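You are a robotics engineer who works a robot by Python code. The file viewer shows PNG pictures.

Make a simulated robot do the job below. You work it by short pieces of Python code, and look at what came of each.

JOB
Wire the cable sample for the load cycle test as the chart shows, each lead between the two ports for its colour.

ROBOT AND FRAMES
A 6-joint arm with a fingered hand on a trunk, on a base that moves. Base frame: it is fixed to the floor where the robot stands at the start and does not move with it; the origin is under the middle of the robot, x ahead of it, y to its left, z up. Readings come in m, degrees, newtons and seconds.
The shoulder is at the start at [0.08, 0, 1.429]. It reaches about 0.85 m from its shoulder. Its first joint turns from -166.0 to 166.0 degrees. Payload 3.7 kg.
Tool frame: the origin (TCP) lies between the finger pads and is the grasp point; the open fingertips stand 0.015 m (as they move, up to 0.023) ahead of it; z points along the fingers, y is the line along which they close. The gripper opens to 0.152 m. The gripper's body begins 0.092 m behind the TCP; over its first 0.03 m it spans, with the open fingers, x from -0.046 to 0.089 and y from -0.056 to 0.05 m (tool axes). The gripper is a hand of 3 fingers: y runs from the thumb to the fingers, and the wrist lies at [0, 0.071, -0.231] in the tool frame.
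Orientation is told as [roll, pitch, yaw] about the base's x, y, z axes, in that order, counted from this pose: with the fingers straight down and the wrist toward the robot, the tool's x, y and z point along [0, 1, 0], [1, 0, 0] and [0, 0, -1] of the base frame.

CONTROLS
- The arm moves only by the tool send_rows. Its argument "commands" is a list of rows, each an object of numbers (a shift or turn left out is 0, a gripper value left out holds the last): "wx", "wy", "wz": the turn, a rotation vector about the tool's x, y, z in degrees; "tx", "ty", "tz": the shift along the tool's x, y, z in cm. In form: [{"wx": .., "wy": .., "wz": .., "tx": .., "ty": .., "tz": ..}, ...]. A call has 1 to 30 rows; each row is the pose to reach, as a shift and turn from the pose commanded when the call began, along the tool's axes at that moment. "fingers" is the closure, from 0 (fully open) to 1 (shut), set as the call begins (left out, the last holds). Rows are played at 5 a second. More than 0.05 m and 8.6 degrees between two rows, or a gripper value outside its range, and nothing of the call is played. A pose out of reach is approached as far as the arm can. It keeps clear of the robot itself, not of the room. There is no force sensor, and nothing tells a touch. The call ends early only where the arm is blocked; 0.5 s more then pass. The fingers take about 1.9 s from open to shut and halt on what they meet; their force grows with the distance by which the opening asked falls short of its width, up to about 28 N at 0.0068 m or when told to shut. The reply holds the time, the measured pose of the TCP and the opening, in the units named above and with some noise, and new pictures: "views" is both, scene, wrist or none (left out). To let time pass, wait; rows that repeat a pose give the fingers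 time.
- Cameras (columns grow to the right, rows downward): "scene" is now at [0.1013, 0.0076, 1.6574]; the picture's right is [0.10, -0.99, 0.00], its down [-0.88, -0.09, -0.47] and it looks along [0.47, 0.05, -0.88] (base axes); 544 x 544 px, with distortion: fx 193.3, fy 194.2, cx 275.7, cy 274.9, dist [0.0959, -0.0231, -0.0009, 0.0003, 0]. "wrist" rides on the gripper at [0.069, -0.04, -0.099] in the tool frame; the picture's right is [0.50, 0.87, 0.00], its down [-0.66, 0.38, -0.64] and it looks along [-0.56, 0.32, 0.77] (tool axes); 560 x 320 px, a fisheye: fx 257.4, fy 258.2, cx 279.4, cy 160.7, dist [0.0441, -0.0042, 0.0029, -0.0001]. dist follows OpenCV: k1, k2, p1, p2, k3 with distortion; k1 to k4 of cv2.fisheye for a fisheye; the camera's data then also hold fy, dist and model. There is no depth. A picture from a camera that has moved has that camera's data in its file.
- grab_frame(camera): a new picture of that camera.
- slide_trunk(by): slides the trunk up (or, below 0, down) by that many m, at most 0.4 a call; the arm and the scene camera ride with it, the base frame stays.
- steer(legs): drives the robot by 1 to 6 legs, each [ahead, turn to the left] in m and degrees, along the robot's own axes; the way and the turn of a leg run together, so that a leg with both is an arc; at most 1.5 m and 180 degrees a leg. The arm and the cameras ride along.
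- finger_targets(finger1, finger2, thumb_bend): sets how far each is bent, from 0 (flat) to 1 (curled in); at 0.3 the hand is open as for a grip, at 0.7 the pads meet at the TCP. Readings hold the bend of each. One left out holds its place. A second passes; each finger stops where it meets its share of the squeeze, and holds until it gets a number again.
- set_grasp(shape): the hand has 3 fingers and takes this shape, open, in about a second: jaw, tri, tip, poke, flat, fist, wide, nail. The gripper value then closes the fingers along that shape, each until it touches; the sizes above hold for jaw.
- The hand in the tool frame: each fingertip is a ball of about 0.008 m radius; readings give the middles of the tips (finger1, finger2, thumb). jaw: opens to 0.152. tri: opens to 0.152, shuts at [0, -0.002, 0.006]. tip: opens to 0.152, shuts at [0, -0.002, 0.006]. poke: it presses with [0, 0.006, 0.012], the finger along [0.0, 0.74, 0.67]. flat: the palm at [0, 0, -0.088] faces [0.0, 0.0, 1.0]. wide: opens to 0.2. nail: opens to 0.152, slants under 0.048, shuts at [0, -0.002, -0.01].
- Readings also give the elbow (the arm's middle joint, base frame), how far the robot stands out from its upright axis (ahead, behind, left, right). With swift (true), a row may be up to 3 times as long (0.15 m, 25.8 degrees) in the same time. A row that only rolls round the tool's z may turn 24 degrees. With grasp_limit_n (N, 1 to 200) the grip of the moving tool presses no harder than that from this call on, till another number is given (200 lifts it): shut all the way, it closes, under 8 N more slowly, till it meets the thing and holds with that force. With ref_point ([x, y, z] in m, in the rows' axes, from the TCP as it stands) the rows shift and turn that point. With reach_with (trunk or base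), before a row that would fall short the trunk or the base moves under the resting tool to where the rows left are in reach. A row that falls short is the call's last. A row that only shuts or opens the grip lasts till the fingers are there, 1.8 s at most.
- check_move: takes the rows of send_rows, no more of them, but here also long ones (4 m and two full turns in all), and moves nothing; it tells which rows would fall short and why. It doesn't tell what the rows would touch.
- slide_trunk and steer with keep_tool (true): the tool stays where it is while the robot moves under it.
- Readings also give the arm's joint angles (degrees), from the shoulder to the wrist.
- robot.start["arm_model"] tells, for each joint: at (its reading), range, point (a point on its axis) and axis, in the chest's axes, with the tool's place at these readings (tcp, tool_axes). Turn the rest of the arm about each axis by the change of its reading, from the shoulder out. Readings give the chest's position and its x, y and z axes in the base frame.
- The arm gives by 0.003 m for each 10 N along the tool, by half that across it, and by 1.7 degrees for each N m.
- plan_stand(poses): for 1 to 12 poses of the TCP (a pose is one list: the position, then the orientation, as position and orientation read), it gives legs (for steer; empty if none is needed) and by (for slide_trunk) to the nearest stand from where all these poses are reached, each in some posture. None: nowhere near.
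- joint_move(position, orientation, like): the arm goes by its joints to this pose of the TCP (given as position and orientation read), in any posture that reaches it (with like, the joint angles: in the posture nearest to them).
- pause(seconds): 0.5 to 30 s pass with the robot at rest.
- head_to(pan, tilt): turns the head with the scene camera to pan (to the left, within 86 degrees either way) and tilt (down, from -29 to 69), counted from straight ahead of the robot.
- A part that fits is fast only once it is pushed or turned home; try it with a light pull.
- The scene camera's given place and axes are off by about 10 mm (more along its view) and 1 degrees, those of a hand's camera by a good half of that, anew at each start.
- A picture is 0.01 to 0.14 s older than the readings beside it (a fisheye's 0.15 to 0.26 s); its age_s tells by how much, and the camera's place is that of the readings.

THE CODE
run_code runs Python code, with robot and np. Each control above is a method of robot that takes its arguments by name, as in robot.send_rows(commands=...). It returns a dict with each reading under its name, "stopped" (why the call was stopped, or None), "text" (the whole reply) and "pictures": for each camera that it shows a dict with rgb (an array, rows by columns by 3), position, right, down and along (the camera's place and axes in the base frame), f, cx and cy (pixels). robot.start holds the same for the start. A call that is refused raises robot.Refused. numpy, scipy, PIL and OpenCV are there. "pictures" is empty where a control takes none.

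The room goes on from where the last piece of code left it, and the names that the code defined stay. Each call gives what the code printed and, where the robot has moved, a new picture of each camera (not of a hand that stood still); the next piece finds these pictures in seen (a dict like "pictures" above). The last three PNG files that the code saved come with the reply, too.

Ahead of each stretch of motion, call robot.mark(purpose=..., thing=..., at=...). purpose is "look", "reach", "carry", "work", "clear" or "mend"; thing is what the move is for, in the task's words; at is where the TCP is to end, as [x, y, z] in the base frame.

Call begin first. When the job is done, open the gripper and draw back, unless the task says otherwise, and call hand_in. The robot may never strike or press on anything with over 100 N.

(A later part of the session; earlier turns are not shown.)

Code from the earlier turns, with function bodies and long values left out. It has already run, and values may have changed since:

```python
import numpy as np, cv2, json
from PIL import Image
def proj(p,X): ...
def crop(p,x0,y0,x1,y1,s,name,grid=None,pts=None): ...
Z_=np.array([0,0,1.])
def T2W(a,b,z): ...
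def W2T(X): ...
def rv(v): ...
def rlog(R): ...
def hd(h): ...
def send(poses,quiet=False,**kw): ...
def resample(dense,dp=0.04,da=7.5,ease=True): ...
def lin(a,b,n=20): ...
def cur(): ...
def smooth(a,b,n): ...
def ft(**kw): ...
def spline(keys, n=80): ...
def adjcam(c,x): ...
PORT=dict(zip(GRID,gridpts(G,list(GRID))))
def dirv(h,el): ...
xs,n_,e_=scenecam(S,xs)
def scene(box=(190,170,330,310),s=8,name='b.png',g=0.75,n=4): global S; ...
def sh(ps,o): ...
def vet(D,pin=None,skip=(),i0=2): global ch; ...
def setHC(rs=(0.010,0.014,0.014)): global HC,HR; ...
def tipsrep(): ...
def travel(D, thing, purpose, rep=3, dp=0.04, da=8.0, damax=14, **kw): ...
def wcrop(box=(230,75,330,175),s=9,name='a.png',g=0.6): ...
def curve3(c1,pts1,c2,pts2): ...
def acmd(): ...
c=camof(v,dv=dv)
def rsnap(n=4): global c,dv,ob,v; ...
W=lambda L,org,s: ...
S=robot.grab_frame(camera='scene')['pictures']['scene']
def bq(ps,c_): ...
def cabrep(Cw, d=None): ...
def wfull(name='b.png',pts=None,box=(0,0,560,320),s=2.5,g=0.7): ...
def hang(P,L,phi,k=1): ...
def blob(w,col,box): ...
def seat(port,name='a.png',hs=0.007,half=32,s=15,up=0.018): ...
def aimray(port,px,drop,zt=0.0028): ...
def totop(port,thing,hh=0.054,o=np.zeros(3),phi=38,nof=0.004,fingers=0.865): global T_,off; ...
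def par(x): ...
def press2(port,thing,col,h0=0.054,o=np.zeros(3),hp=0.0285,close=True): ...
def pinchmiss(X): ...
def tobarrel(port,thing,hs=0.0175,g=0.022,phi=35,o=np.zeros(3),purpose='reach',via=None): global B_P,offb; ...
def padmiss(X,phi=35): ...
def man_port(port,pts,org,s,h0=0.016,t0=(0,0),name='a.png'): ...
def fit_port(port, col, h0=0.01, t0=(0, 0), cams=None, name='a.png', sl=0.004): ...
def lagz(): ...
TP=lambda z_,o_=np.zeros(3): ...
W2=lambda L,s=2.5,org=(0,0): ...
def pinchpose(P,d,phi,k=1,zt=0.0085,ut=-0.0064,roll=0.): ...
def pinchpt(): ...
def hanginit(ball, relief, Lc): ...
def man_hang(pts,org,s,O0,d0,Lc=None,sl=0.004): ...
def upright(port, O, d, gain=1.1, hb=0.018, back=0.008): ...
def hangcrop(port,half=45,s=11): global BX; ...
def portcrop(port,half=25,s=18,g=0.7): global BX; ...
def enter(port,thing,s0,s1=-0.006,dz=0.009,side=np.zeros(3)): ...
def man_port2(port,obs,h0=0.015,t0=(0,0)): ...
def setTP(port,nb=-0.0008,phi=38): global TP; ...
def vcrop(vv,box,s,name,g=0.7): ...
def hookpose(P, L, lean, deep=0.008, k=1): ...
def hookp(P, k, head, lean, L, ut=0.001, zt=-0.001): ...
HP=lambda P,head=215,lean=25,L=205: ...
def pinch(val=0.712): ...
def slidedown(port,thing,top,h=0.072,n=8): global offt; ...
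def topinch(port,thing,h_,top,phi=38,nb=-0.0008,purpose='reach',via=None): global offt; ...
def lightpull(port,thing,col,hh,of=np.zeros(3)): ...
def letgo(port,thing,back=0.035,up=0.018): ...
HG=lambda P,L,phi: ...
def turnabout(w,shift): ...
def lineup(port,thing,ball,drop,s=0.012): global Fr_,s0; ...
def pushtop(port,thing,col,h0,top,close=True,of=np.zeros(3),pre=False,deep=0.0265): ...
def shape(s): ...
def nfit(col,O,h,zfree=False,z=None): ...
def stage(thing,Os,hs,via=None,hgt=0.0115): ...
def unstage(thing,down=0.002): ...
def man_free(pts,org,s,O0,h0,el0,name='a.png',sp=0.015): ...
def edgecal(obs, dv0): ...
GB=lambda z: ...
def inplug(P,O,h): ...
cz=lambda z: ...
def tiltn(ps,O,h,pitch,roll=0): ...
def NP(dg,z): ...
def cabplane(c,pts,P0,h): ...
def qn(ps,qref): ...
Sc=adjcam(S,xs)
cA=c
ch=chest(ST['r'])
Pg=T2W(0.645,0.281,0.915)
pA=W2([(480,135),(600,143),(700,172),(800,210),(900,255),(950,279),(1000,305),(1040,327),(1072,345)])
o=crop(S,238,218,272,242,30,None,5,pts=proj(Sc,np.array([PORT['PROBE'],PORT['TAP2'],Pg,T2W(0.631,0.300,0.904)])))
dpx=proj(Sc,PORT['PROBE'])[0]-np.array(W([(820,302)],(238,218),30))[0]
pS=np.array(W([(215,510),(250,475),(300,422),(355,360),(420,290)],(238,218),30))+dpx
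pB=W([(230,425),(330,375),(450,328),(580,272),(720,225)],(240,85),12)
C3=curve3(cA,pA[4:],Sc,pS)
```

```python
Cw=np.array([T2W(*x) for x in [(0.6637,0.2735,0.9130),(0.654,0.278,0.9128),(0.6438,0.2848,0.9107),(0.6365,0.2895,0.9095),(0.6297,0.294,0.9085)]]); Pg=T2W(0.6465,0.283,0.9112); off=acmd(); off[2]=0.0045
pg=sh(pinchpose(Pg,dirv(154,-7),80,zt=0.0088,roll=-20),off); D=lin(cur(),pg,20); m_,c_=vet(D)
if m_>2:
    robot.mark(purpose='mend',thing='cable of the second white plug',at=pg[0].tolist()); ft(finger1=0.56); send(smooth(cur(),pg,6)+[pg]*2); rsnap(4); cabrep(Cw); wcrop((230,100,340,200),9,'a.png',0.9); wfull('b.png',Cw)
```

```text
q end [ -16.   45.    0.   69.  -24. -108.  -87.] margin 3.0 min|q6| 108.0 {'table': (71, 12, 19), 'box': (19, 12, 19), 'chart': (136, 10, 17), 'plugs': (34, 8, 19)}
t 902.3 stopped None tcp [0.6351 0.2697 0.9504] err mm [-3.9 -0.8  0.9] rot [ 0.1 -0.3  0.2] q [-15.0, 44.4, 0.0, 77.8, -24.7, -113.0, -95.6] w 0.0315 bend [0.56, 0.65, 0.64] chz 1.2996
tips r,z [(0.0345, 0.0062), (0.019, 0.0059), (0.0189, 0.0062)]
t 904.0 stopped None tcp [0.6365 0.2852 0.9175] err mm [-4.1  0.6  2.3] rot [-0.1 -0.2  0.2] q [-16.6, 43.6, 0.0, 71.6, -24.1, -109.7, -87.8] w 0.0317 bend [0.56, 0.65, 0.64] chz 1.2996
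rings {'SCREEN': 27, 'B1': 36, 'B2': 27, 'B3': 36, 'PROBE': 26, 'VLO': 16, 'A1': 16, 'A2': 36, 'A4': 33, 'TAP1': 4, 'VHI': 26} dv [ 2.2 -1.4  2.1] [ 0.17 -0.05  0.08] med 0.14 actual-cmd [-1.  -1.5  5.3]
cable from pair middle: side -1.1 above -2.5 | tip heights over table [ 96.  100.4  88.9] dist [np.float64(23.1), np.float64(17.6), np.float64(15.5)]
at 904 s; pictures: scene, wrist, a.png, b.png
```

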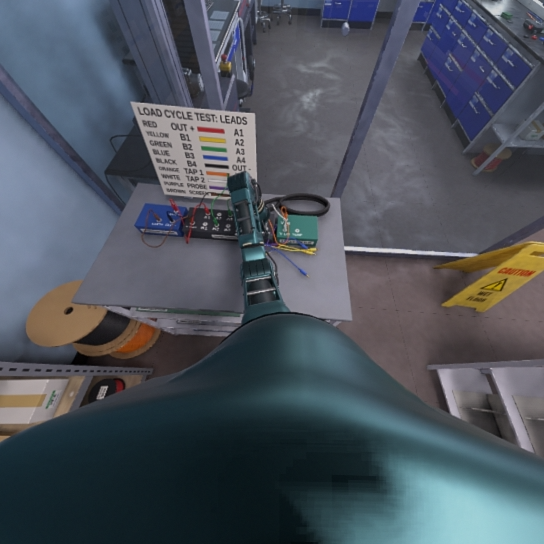

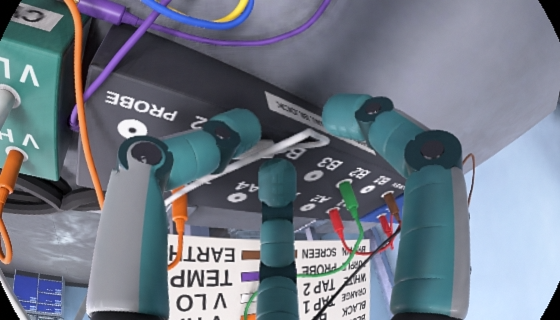

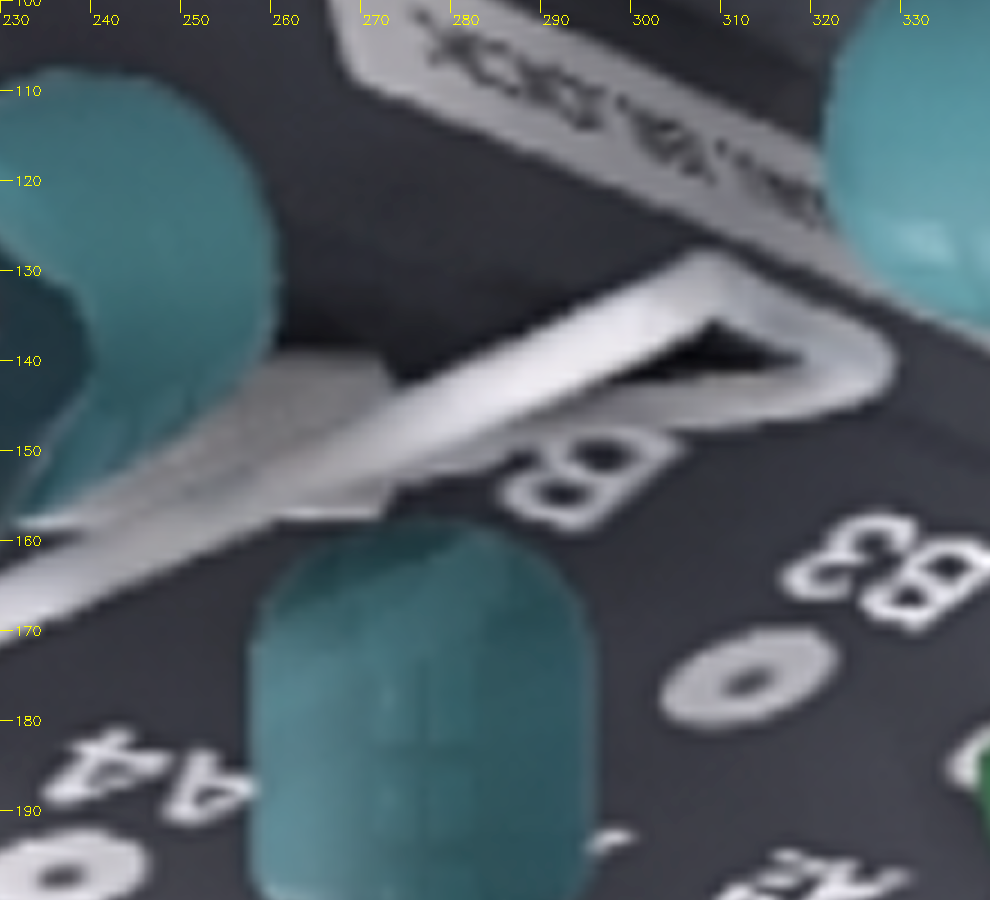

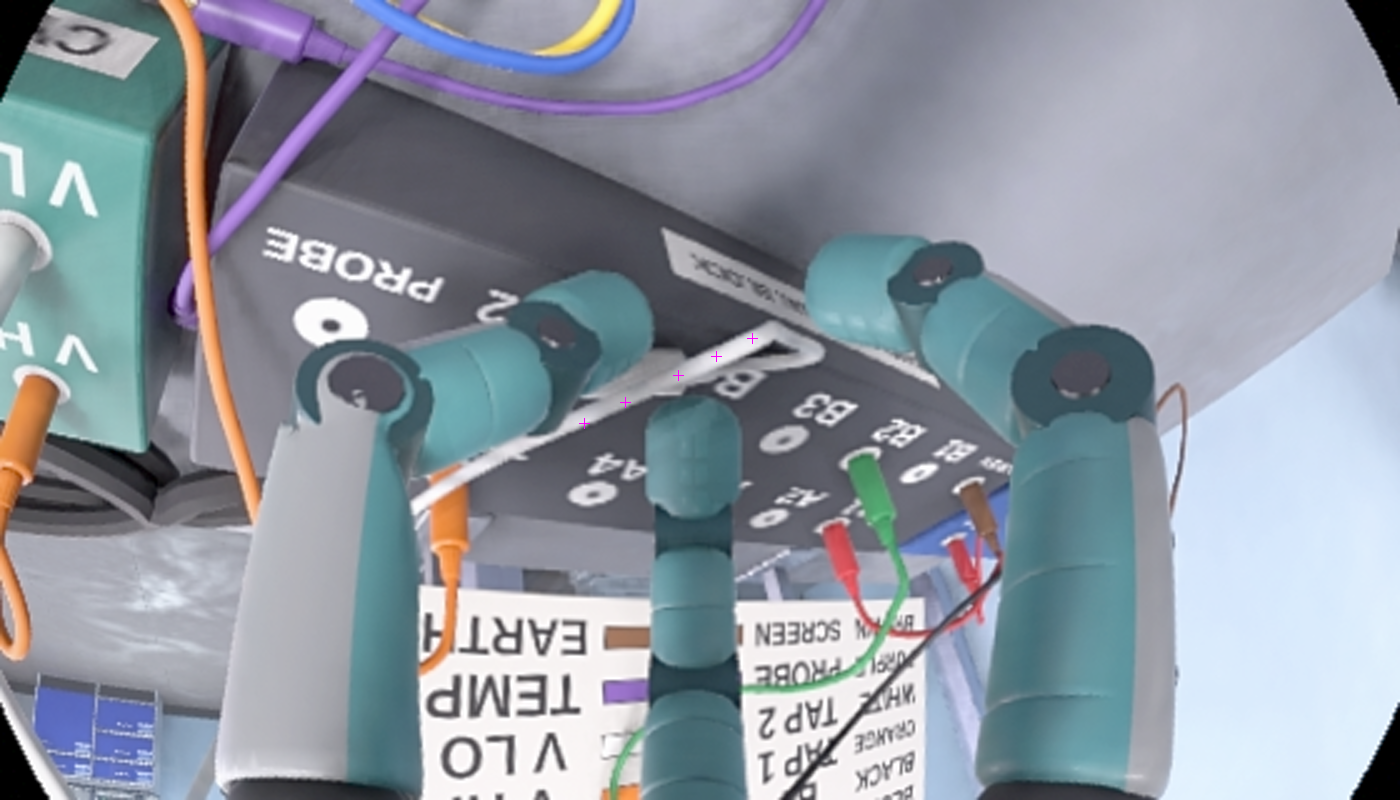

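```python
sv,ab,n_=cabrep(Cw); tg=(cur()[0]+sv+(ab+0.002)*n_,cur()[1]); send([tg]*2,quiet=True); ft(finger2=0.682,thumb_bend=0.68); g_=pinch(); rsnap(3); wcrop((230,100,340,200),9,'a.png',0.9)
```

```text
cable from pair middle: side -1.1 above -2.5 | tip heights over table [ 96.  100.4  88.9] dist [np.float64(23.1), np.float64(17.6), np.float64(15.5)]
t 905.6 stopped None tcp [0.6342 0.2839 0.9159] err mm [-6.1 -0.   1.5] rot [-0.1 -0.2  0.2] q [-16.5, 43.3, 0.0, 71.9, -24.1, -109.6, -87.8] w 0.0272 bend [0.56, 0.68, 0.67] chz 1.2996
tips r,z [(0.0345, 0.0062), (0.0129, 0.006), (0.0123, 0.0058)]
t 906.5 stopped None tcp [0.6342 0.2839 0.916 ] err mm [-6.1 -0.   1.6] rot [-0.1 -0.2  0.2] q [-16.5, 43.3, 0.0, 71.9, -24.1, -109.6, -87.9] w 0.0254 bend [0.56, 0.69, 0.69] chz 1.2996
tips r,z [(0.0345, 0.0062), (0.01, 0.0062), (0.0108, 0.0063)]
tips [[30.2, 16.6, 6.2], [-8.8, 4.8, 6.2], [-0.3, -10.8, 6.3]] gap 17.8
rings {'SCREEN': 27, 'B1': 36, 'B2': 27, 'B3': 36, 'PROBE': 36, 'VLO': 18, 'A1': 16, 'A2': 36, 'A4': 36, 'VHI': 24} dv [ 2.7 -1.9  1.7] [0.1  0.01 0.1 ] med 0.14 actual-cmd [-1.6 -1.8  4.8]
at 907 s; pictures: scene, wrist, a.png
```

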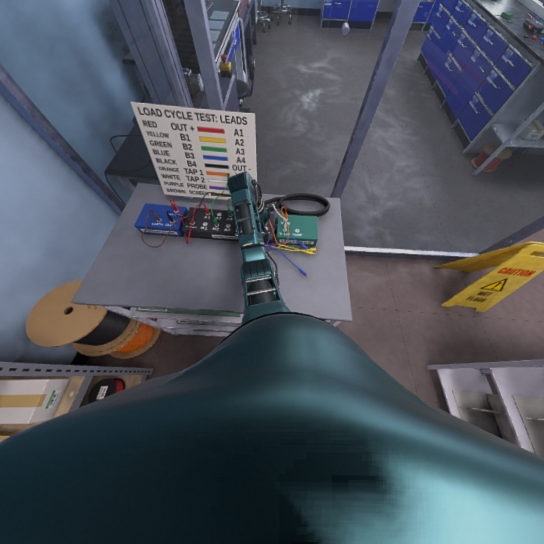

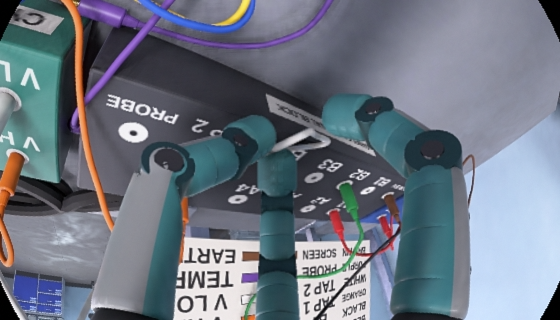

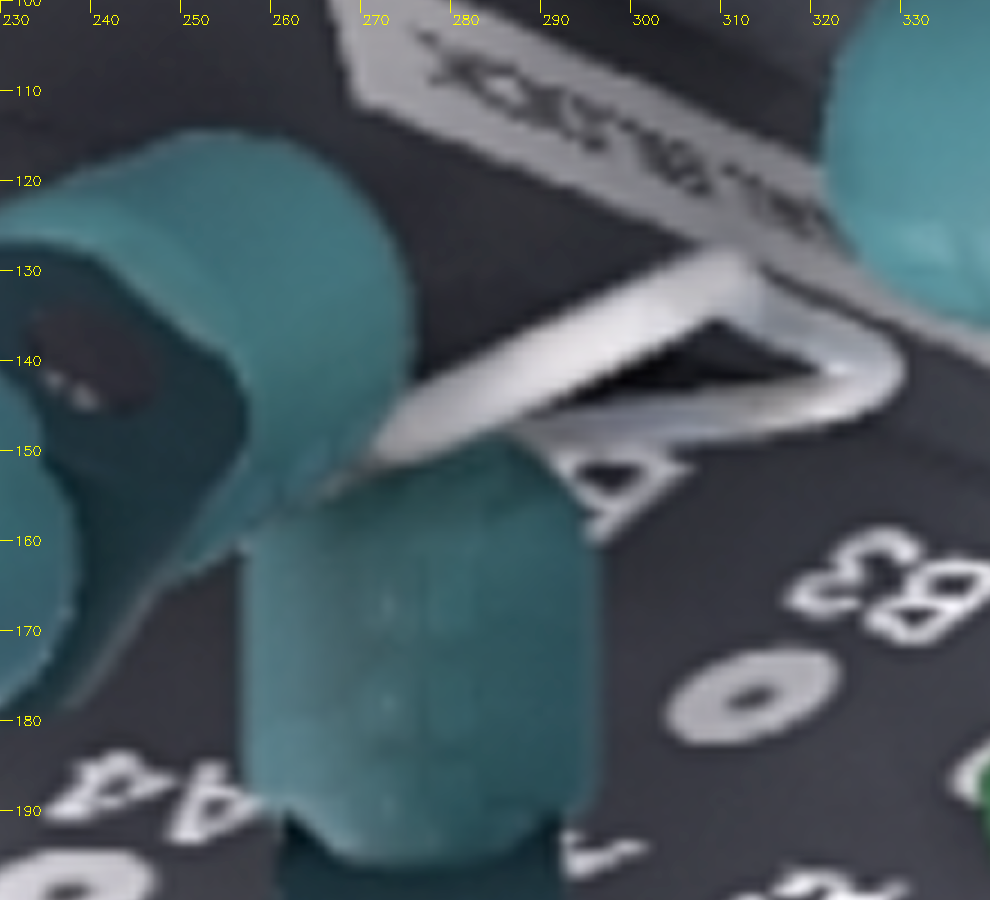

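```python
LL=158; Lc=0.120; off=T2W(-0.0035,-0.001,0.003); tg=sh(hang(PORT['TAP2']+(Lc+0.016+0.024)*Z_,LL,55),off); setHC((0.034,0.010,0.010)); p0,R0_=cur(); w=rlog(tg[1]@R0_.T)
k1=(p0+T2W(0.012,0.006,0.05),rv(0.4*w)@R0_); k2=(p0+T2W(0.035,0.002,0.10),rv(0.8*w)@R0_); D=spline([cur(),k1,k2,tg]); m_,c_=vet(D)
if m_>2:
    travel(D,'the second white plug to TAP 2','carry',rep=7,dp=0.014,da=5); tipsrep(); rsnap(4); wfull('b.png'); hangcrop('TAP2')
```

```text
q end [-35.  41.   0.  73. -81. -94. -67.] margin 6.0 min|q6| 94.0 {'table': (77, 12, 2), 'box': (24, 12, 2), 'chart': (104, 6, 79), 'plugs': (41, 8, 2)}
t 910.8 stopped None tcp [0.6937 0.2806 1.0364] err mm [-3.6 -0.2  2.4] rot [ 0.3 -0.3  0.4] q [-34.9, 39.6, 0.0, 75.8, -80.8, -94.7, -68.5] w 0.0254 bend [0.56, 0.69, 0.69] chz 1.2996
tips [[30.2, 16.6, 6.2], [-8.8, 4.8, 6.2], [-0.3, -10.8, 6.3]] gap 17.8
rings {'SCREEN': 27, 'B1': 36, 'B2': 25, 'B3': 36, 'B4': 26, 'TAP2': 22, 'A1': 17, 'A2': 10, 'A3': 15, 'A4': 36} dv [ 0.4  1.3 -0.1] [ 0.12 -0.18  0.19] med 0.12 actual-cmd [-3.5  1.4  3. ]
(np.int64(362), 0)
at 911 s; pictures: scene, wrist, b.png, a.png
```

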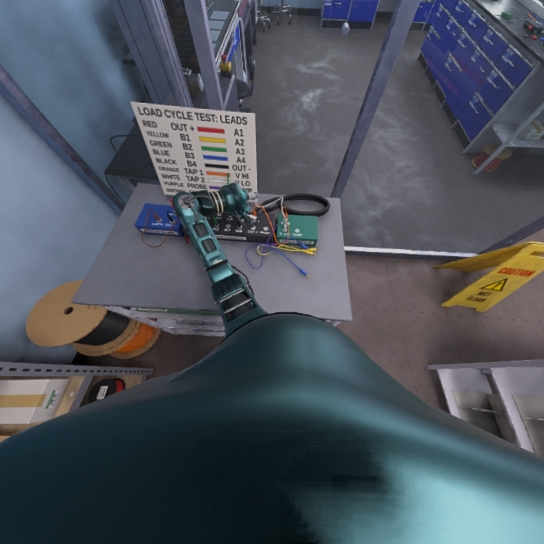

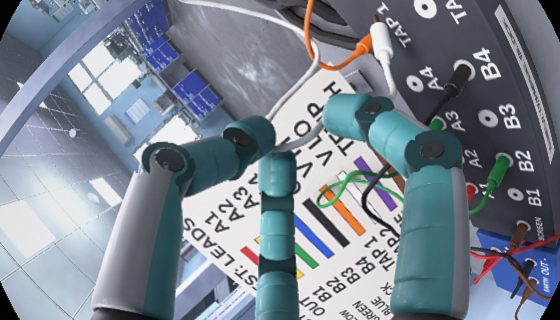

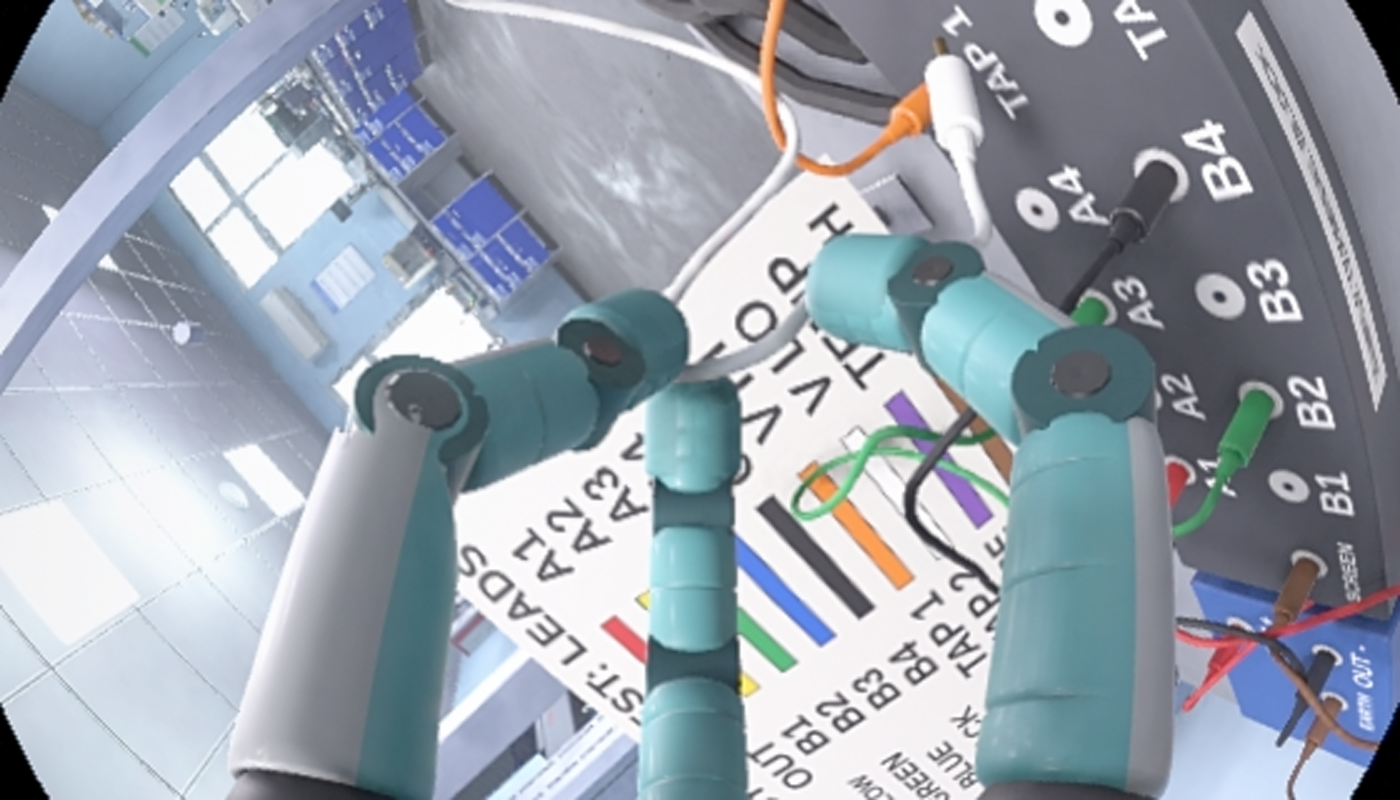

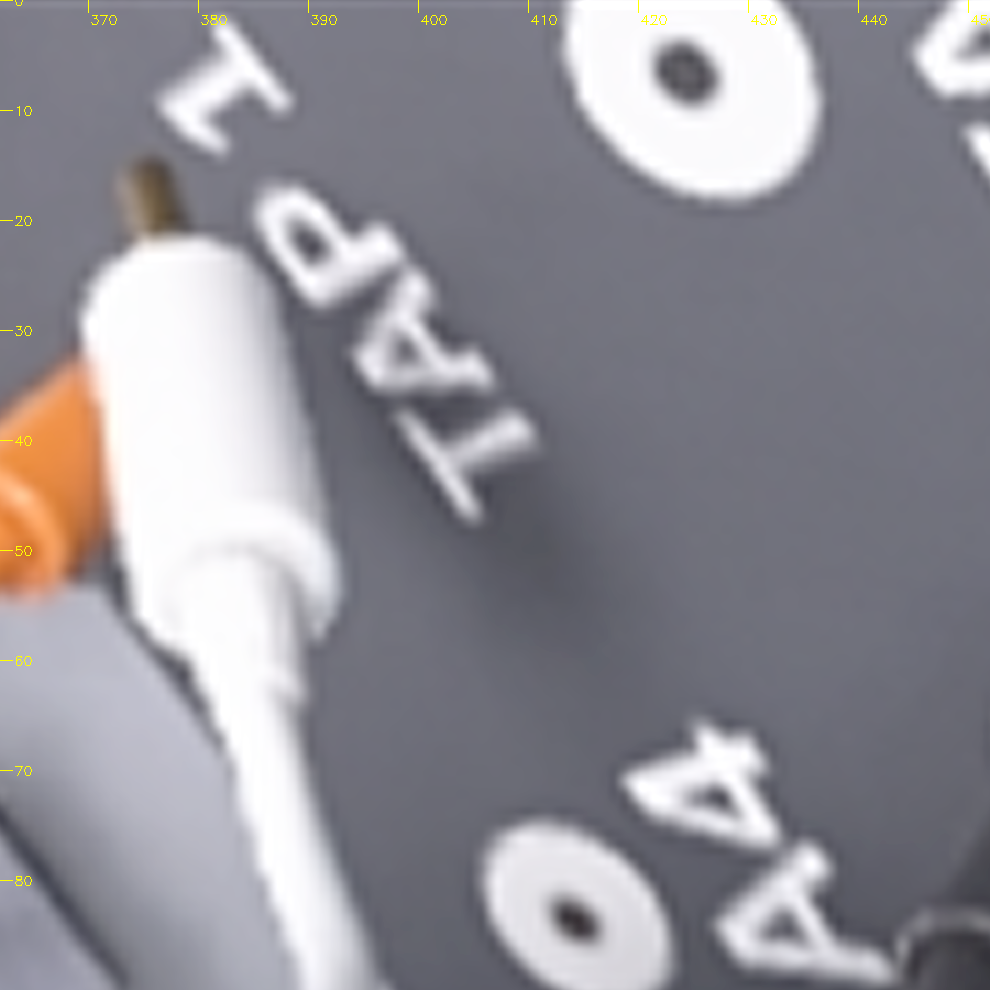

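```python
pts={'side':[(85,345),(108,490),(130,600),(272,290),(303,420),(333,545)],'front':[(88,295),(130,250),(190,236),(245,255)],'pin':[(125,185),(137,232),(168,175),(183,228)],'apex':[(145,157)],'back':[(337,600),(160,648)],'rel':[(303,690)]}
d0=T2W(0.5,-0.5,-1.); d0/=np.linalg.norm(d0)
O,d=man_hang(pts,(362,0),11,PORT['TAP2']+T2W(0.01,-0.005,0.055),d0,Lc=0.112,sl=0.008); print(W2T(d),np.degrees(np.arccos(-d[2])))
scene((235,190,285,240),20,'b.png',0.8,8); Sc=adjcam(S,xs); o=crop(S,235,190,285,240,20,None,10,pts=proj(Sc,np.array([O+0.018*d,O,O-0.028*d,pinchpt(),PORT['TAP2']]))); Image.fromarray(o).save('b.png')
```

```text
manfit [  2.1  -4.8 -11.    4.3  -9.6] sd [1.4 0.6 1.6 1.2 2. ] rms 0.33
O [0.7133 0.2694 0.917 ] from pinch [ 0.0096 -0.0089 -0.1194] 0.1201 tilt [ 24.2 -26.6]
[ 0.4229 -0.4638 -0.7785] 38.87602288371275
at 911 s; pictures: a.png, b.png
```

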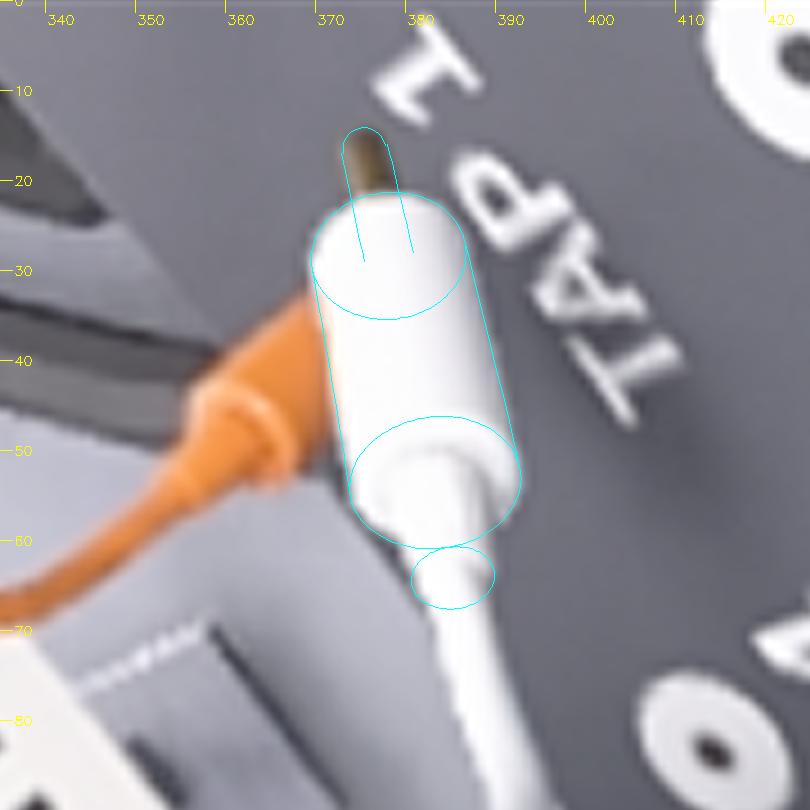

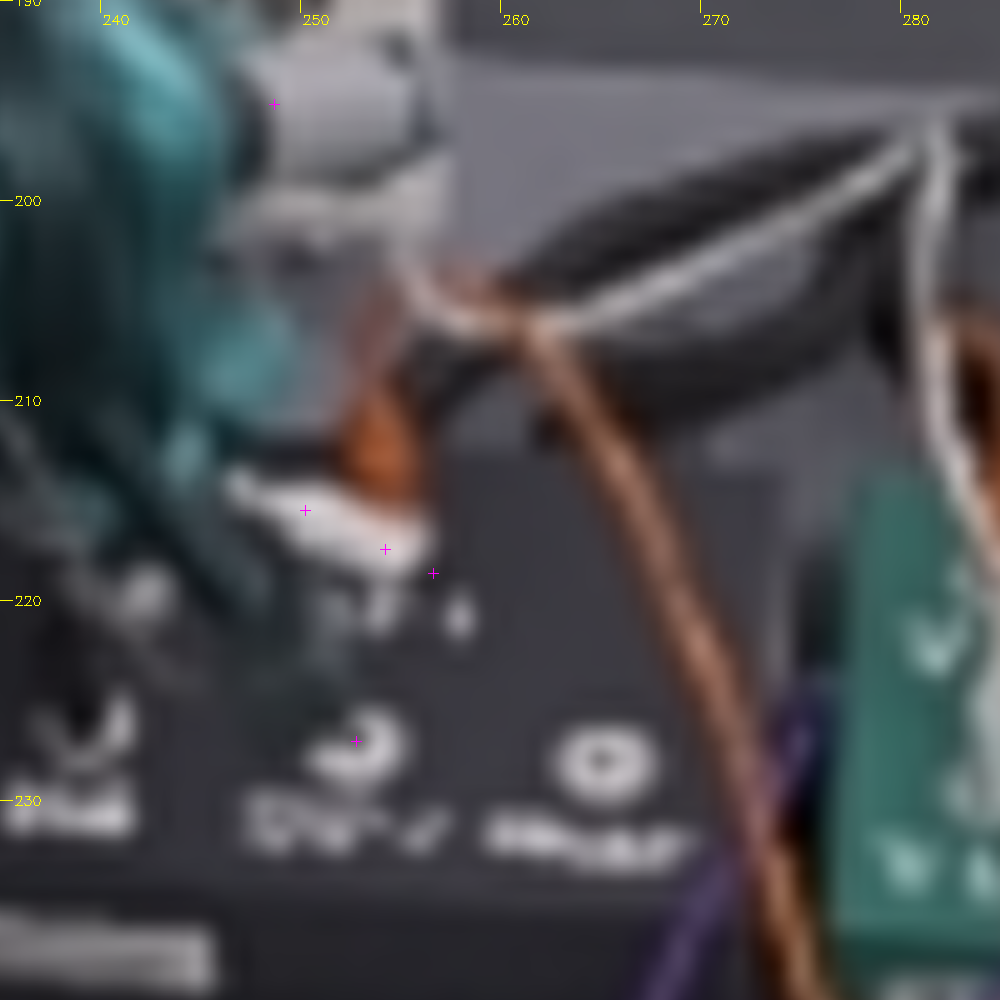

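```python
ball=proj(c,O+0.0162*d)[0]; drop=pinchpt()[2]-(O+0.0162*d)[2]-0.0032+0.001; print(ball,drop); lineup('TAP2','the second white plug',ball,drop,s=0.011)
```

```text
[375.4316  16.4852] 0.12979448636619403
ball rel port [ 22.  -15.7  30.2] off the line [-25.6  15.6 -23.6] ray [ 0.69  0.03 -0.72] s0 5.2
t 913.3 stopped None tcp [0.6638 0.2961 1.0159] err mm [-4.  -0.1  1.3] rot [ 0.5 -0.3  0.3] q [-38.4, 35.9, 0.0, 78.5, -82.1, -97.7, -67.0] w 0.0254 bend [0.56, 0.69, 0.69] chz 1.2996
rings {'SCREEN': 27, 'B1': 36, 'B2': 18, 'B3': 36, 'B4': 26, 'TAP2': 27, 'A4': 30, 'TAP1': 25} dv [-0.6  1.3 -1.1] [ 0.18 -0.09  0.1 ] med 0.11 actual-cmd [-3.4  1.6  2.6]
(346, 0) port px [376.7  15.1]
at 913 s; pictures: scene, wrist, a.png
```

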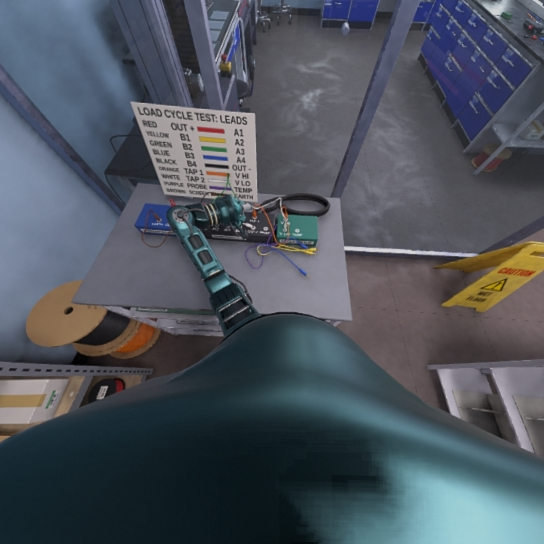

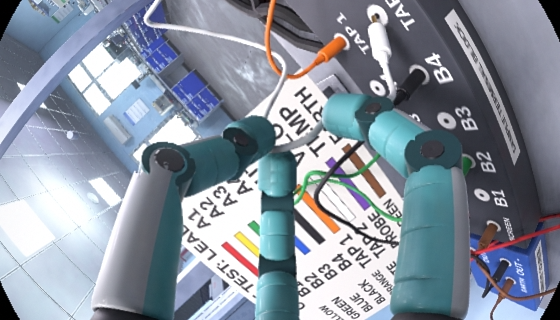

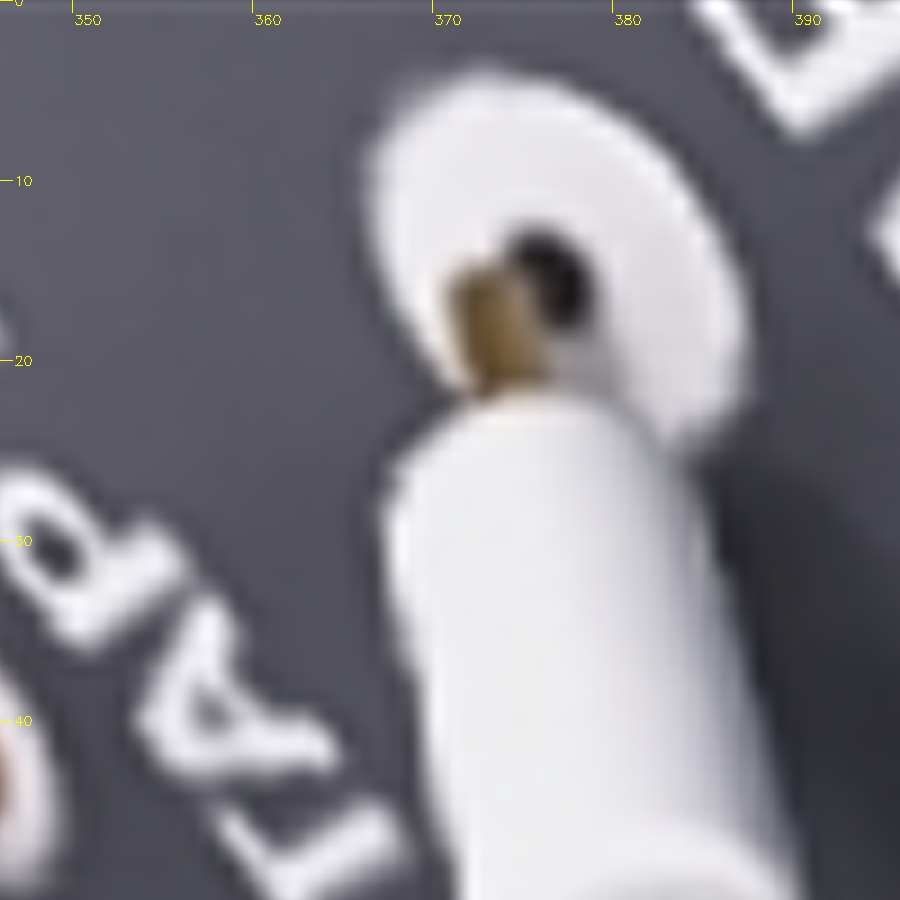

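```python
Fr_,s0=aimray('TAP2',(373.1,16.8),drop); send([Fr_(s0)]*2,quiet=True); enter('TAP2','the second white plug',s0,s1=-0.006,dz=0.002); print(W2T(pinchpt()-PORT['TAP2'])*1000)
```

```text
ball rel port [-5.5 -1.  10.4] off the line [-0.9  0.7 -0.9] ray [ 0.69  0.03 -0.72] s0 9.3
t 916.7 stopped None tcp [0.672  0.2965 1.0035] err mm [-4.6 -0.9  1.8] rot [ 0.4 -0.3  0.4] q [-37.9, 36.6, 0.0, 74.3, -81.5, -96.8, -63.6] w 0.0255 bend [0.56, 0.69, 0.69] chz 1.2996
rings {'SCREEN': 26, 'B1': 36, 'B2': 19, 'B3': 23, 'B4': 26, 'TAP2': 28, 'A4': 20, 'TAP1': 26, 'OUT-': 27} dv [ 0.6  1.8 -0.1] [ 0.19 -0.07  0.1 ] med 0.11 actual-cmd [-4.   1.4  2.9]
(328, 0) port px [373.5  16.6]
[-16.9044  17.2117 130.9043]
at 917 s; pictures: scene, wrist, a.png
```

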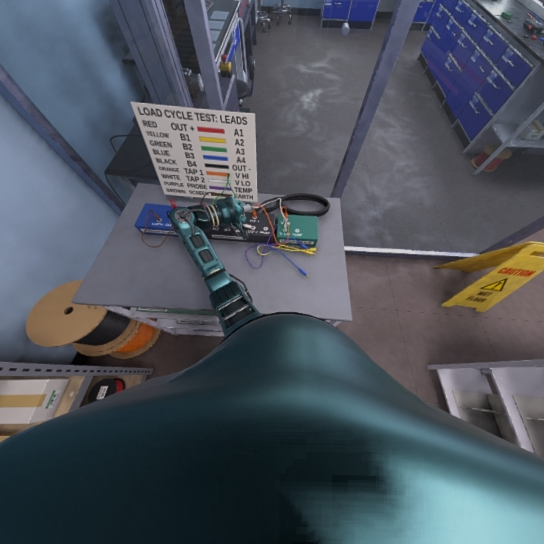

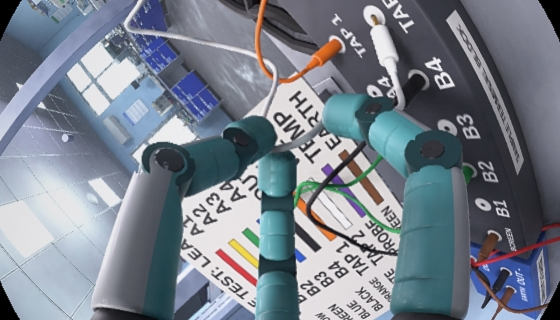

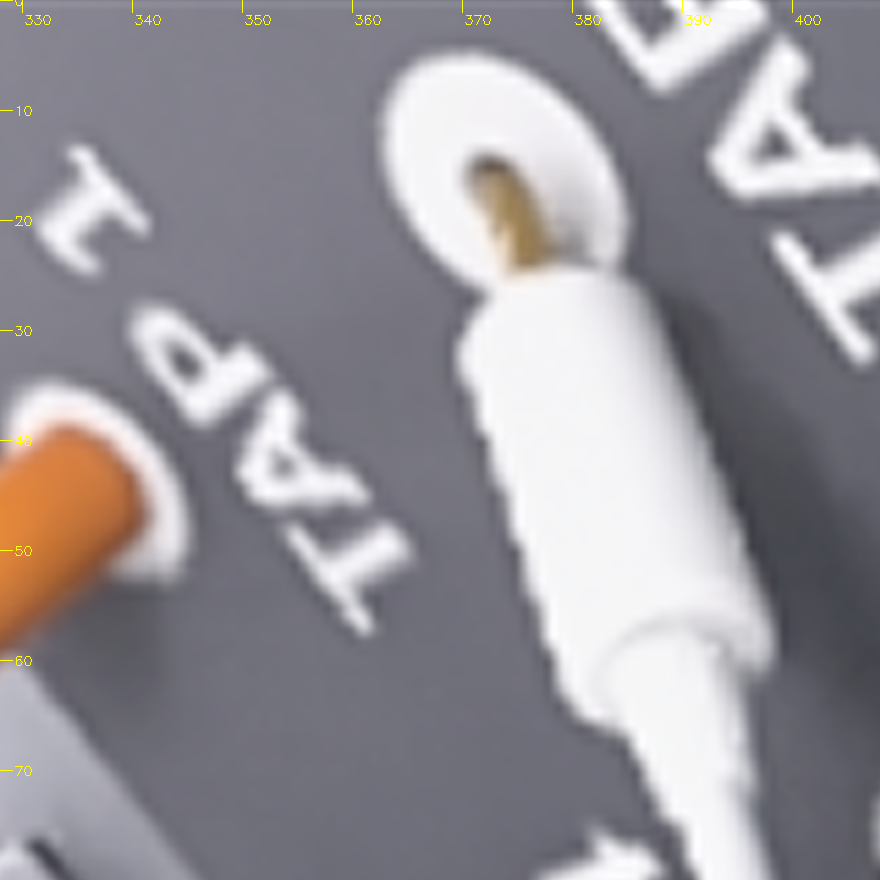

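```python
u_=hd(-48); ax_=np.cross(Z_,u_); Pp=pinchpt(); q0_=Pp-PORT['TAP2']
def UP(u,z,ang): return turnabout(np.radians(ang)*ax_,PORT['TAP2']+u*u_+z*Z_-Pp)
k1=UP(0.0,0.1345,6); k2=UP(0.024,0.134,13); D=spline([cur(),k1,k2]); setHC((0.034,0.010,0.010)); m_,c_=vet(D); print(W2T(k2[1][:,2]),bq(UP(0.05,0.127,22),ch))
if m_>2:
    robot.mark(purpose='carry',thing='the second white plug into TAP 2',at=k2[0].tolist()); send(resample(D,dp=0.005,da=3)+[k2]*3); rsnap(4); portcrop('TAP2',45,11); wfull('b.png'); print(W2T(pinchpt()-PORT['TAP2'])*1000)
```

```text
q end [-29.  43.   0.  73. -67. -96. -72.] margin 18.5 min|q6| 96.0 {'table': (132, 2, 2), 'box': (79, 2, 2), 'chart': (90, 8, 78), 'plugs': (61, 0, 2)}
[ 0.6605 -0.197  -0.7245] (19, [69, -96, -75])
t 919.6 stopped None tcp [0.7054 0.2625 1.0094] err mm [-4.3  0.5  2.5] rot [ 0.3 -0.2  0.3] q [-29.1, 41.9, 0.0, 75.5, -67.2, -96.5, -72.7] w 0.0255 bend [0.56, 0.69, 0.69] chz 1.2996
rings {'SCREEN': 27, 'B1': 36, 'B2': 26, 'B3': 36, 'B4': 26, 'TAP2': 29, 'A1': 12, 'A3': 6, 'A4': 18, 'TAP1': 25} dv [ 0.8  0.8 -1. ] [ 0.2  -0.24  0.04] med 0.09 actual-cmd [-3.9  2.2  3.8]
(349, 0) port px [397.1  19.3]
[ 16.1602 -17.0891 134.9231]
at 920 s; pictures: scene, wrist, a.png, b.png
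```

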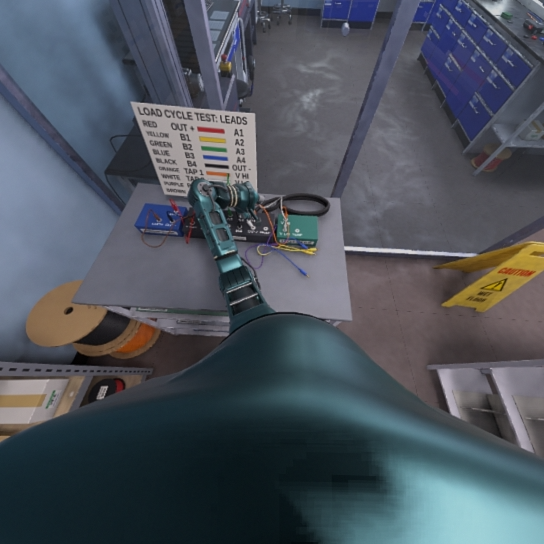

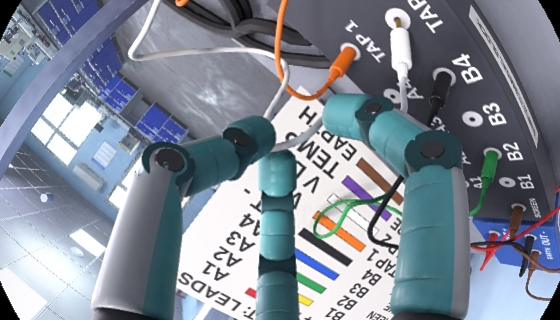

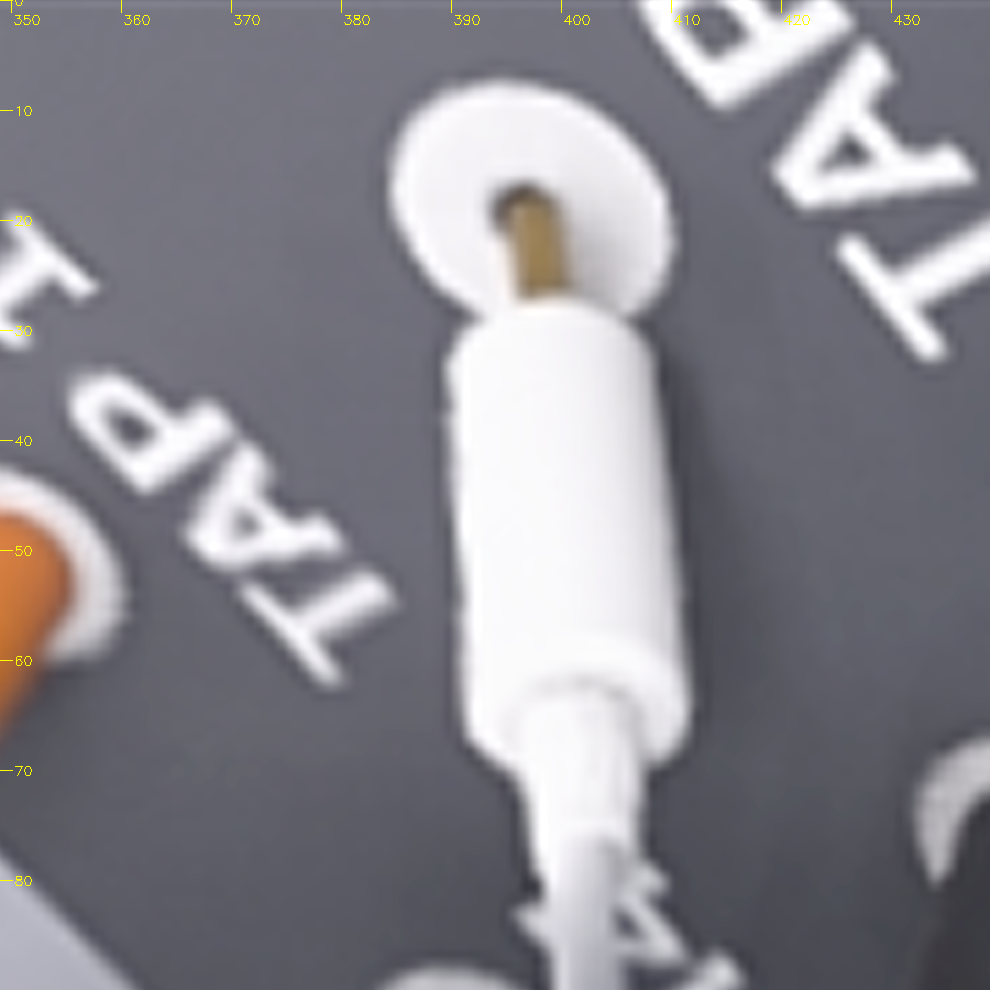

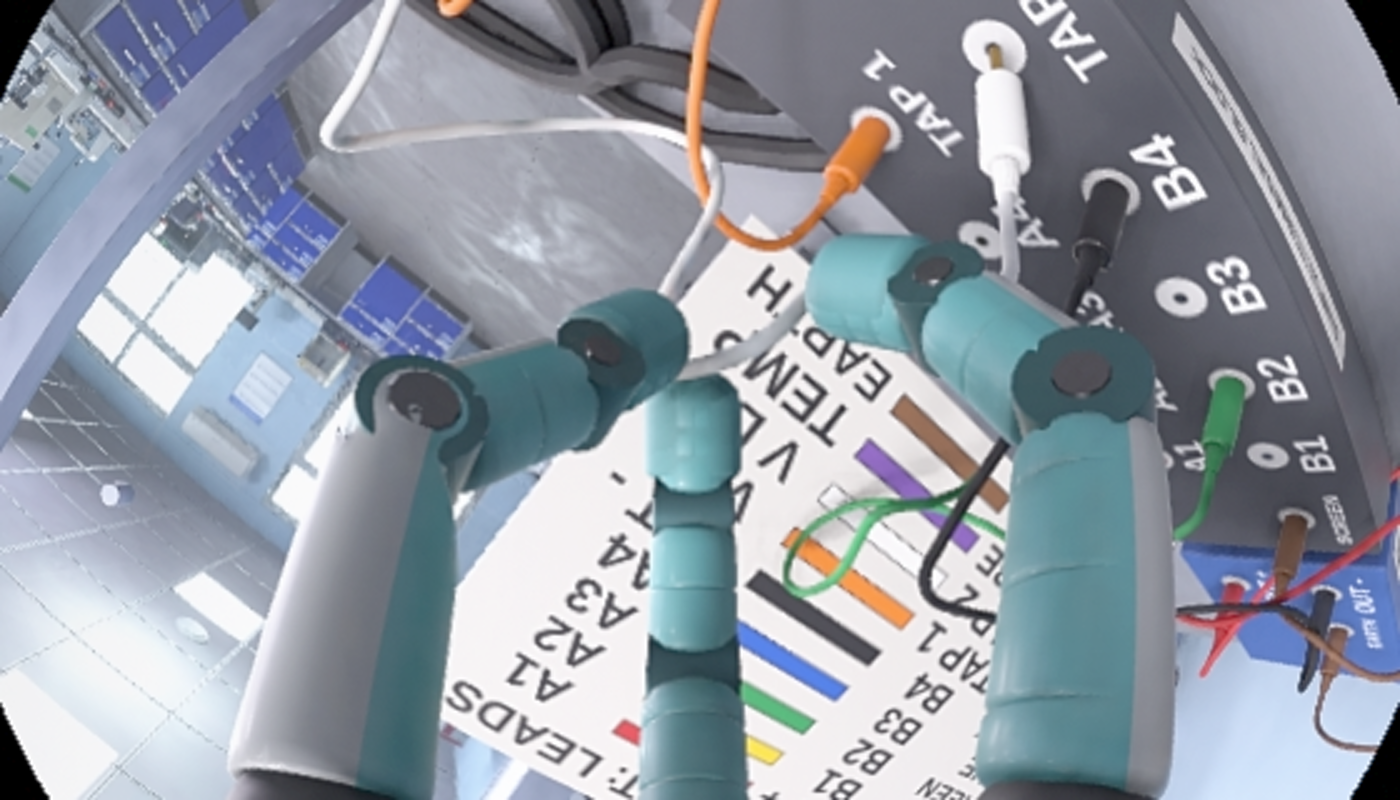

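```python
pts={'side':[(448,390),(456,550),(465,700),(655,380),(675,540),(690,690)],'front':[(462,335),(510,303),(560,297),(620,315)],'pin':[(510,225),(517,290),(560,225),(570,285)],'back':[(487,760),(665,760)]}
O,d=man_port('TAP2',pts,(349,0),11,h0=0.018,t0=(-20,20)); print(np.degrees(np.arccos(-d[2])),W2T(O-0.0383*d-PORT['TAP2'])*1000,np.linalg.norm(O-0.0383*d-pinchpt()))
```

```text
manfit [16.  -7.2 21.8 -0.8  0. ] sd [1.2 1.7 1.9 0.4 0.2] rms 0.59
22.728676724957072 [-7.0195 19.634  50.0403] 0.09534658492508581
at 920 s; pictures: a.png
```

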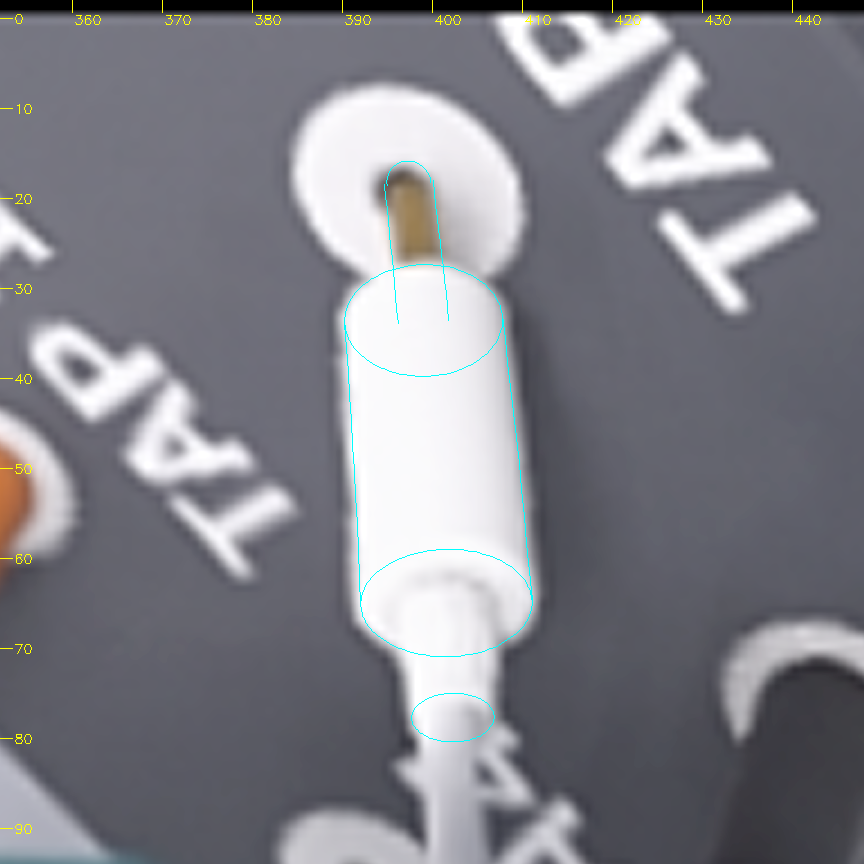

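```python
def abouttip(port,d,gain=1.0,shorten=0.003,hgain=0.8,n=20):
    Pp=pinchpt(); w=np.cross(d,-Z_); w=w/np.linalg.norm(w)*np.arccos(-d[2])*gain; q=Pp-PORT[port]
    return [turnabout(hgain*s*w,rv(s*w)@q*(1-s*shorten/np.linalg.norm(q))-q) for s in np.linspace(0,1,n)]
D=abouttip('TAP2',d,1.0,0.002); m_,c_=vet(D); print(W2T(D[-1][0]),W2T(D[-1][1][:,2]))
if m_>2:
    robot.mark(purpose='carry',thing='the second white plug into TAP 2',at=D[-1][0].tolist()); send(resample(D,dp=0.005,da=3)+[D[-1]]*3); rsnap(4); portcrop('TAP2',45,11); wfull('b.png'); print(W2T(pinchpt()-PORT['TAP2'])*1000)
```

```text
q end [-17.  43.   0.  78. -46. -96. -76.] margin 18.6 min|q6| 96.0 {'table': (134, 0, 19), 'box': (81, 0, 19), 'chart': (82, 8, 10), 'plugs': (74, 0, 15)}
[0.7249 0.2138 0.9883] [ 0.5863  0.037  -0.8093]
t 922.7 stopped None tcp [0.721  0.2134 0.9905] err mm [-3.9 -0.4  2.2] rot [-0.  -0.3  0.2] q [-17.1, 41.9, 0.0, 80.5, -46.2, -97.2, -76.4] w 0.0255 bend [0.56, 0.69, 0.69] chz 1.2996
rings {'SCREEN': 28, 'B1': 27, 'B2': 27, 'B3': 36, 'B4': 27, 'TAP2': 30, 'A1': 20, 'A2': 14, 'A3': 27, 'A4': 28, 'TAP1': 25} dv [ 1.4 -0.1  0.8] [ 0.29 -0.16  0.14] med 0.11 actual-cmd [-2.7 -0.3  3.8]
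(366, 0) port px [410.7  32.2]
[ 32.2257 -66.7379 114.5958]
at 923 s; pictures: scene, wrist, a.png, b.png
```

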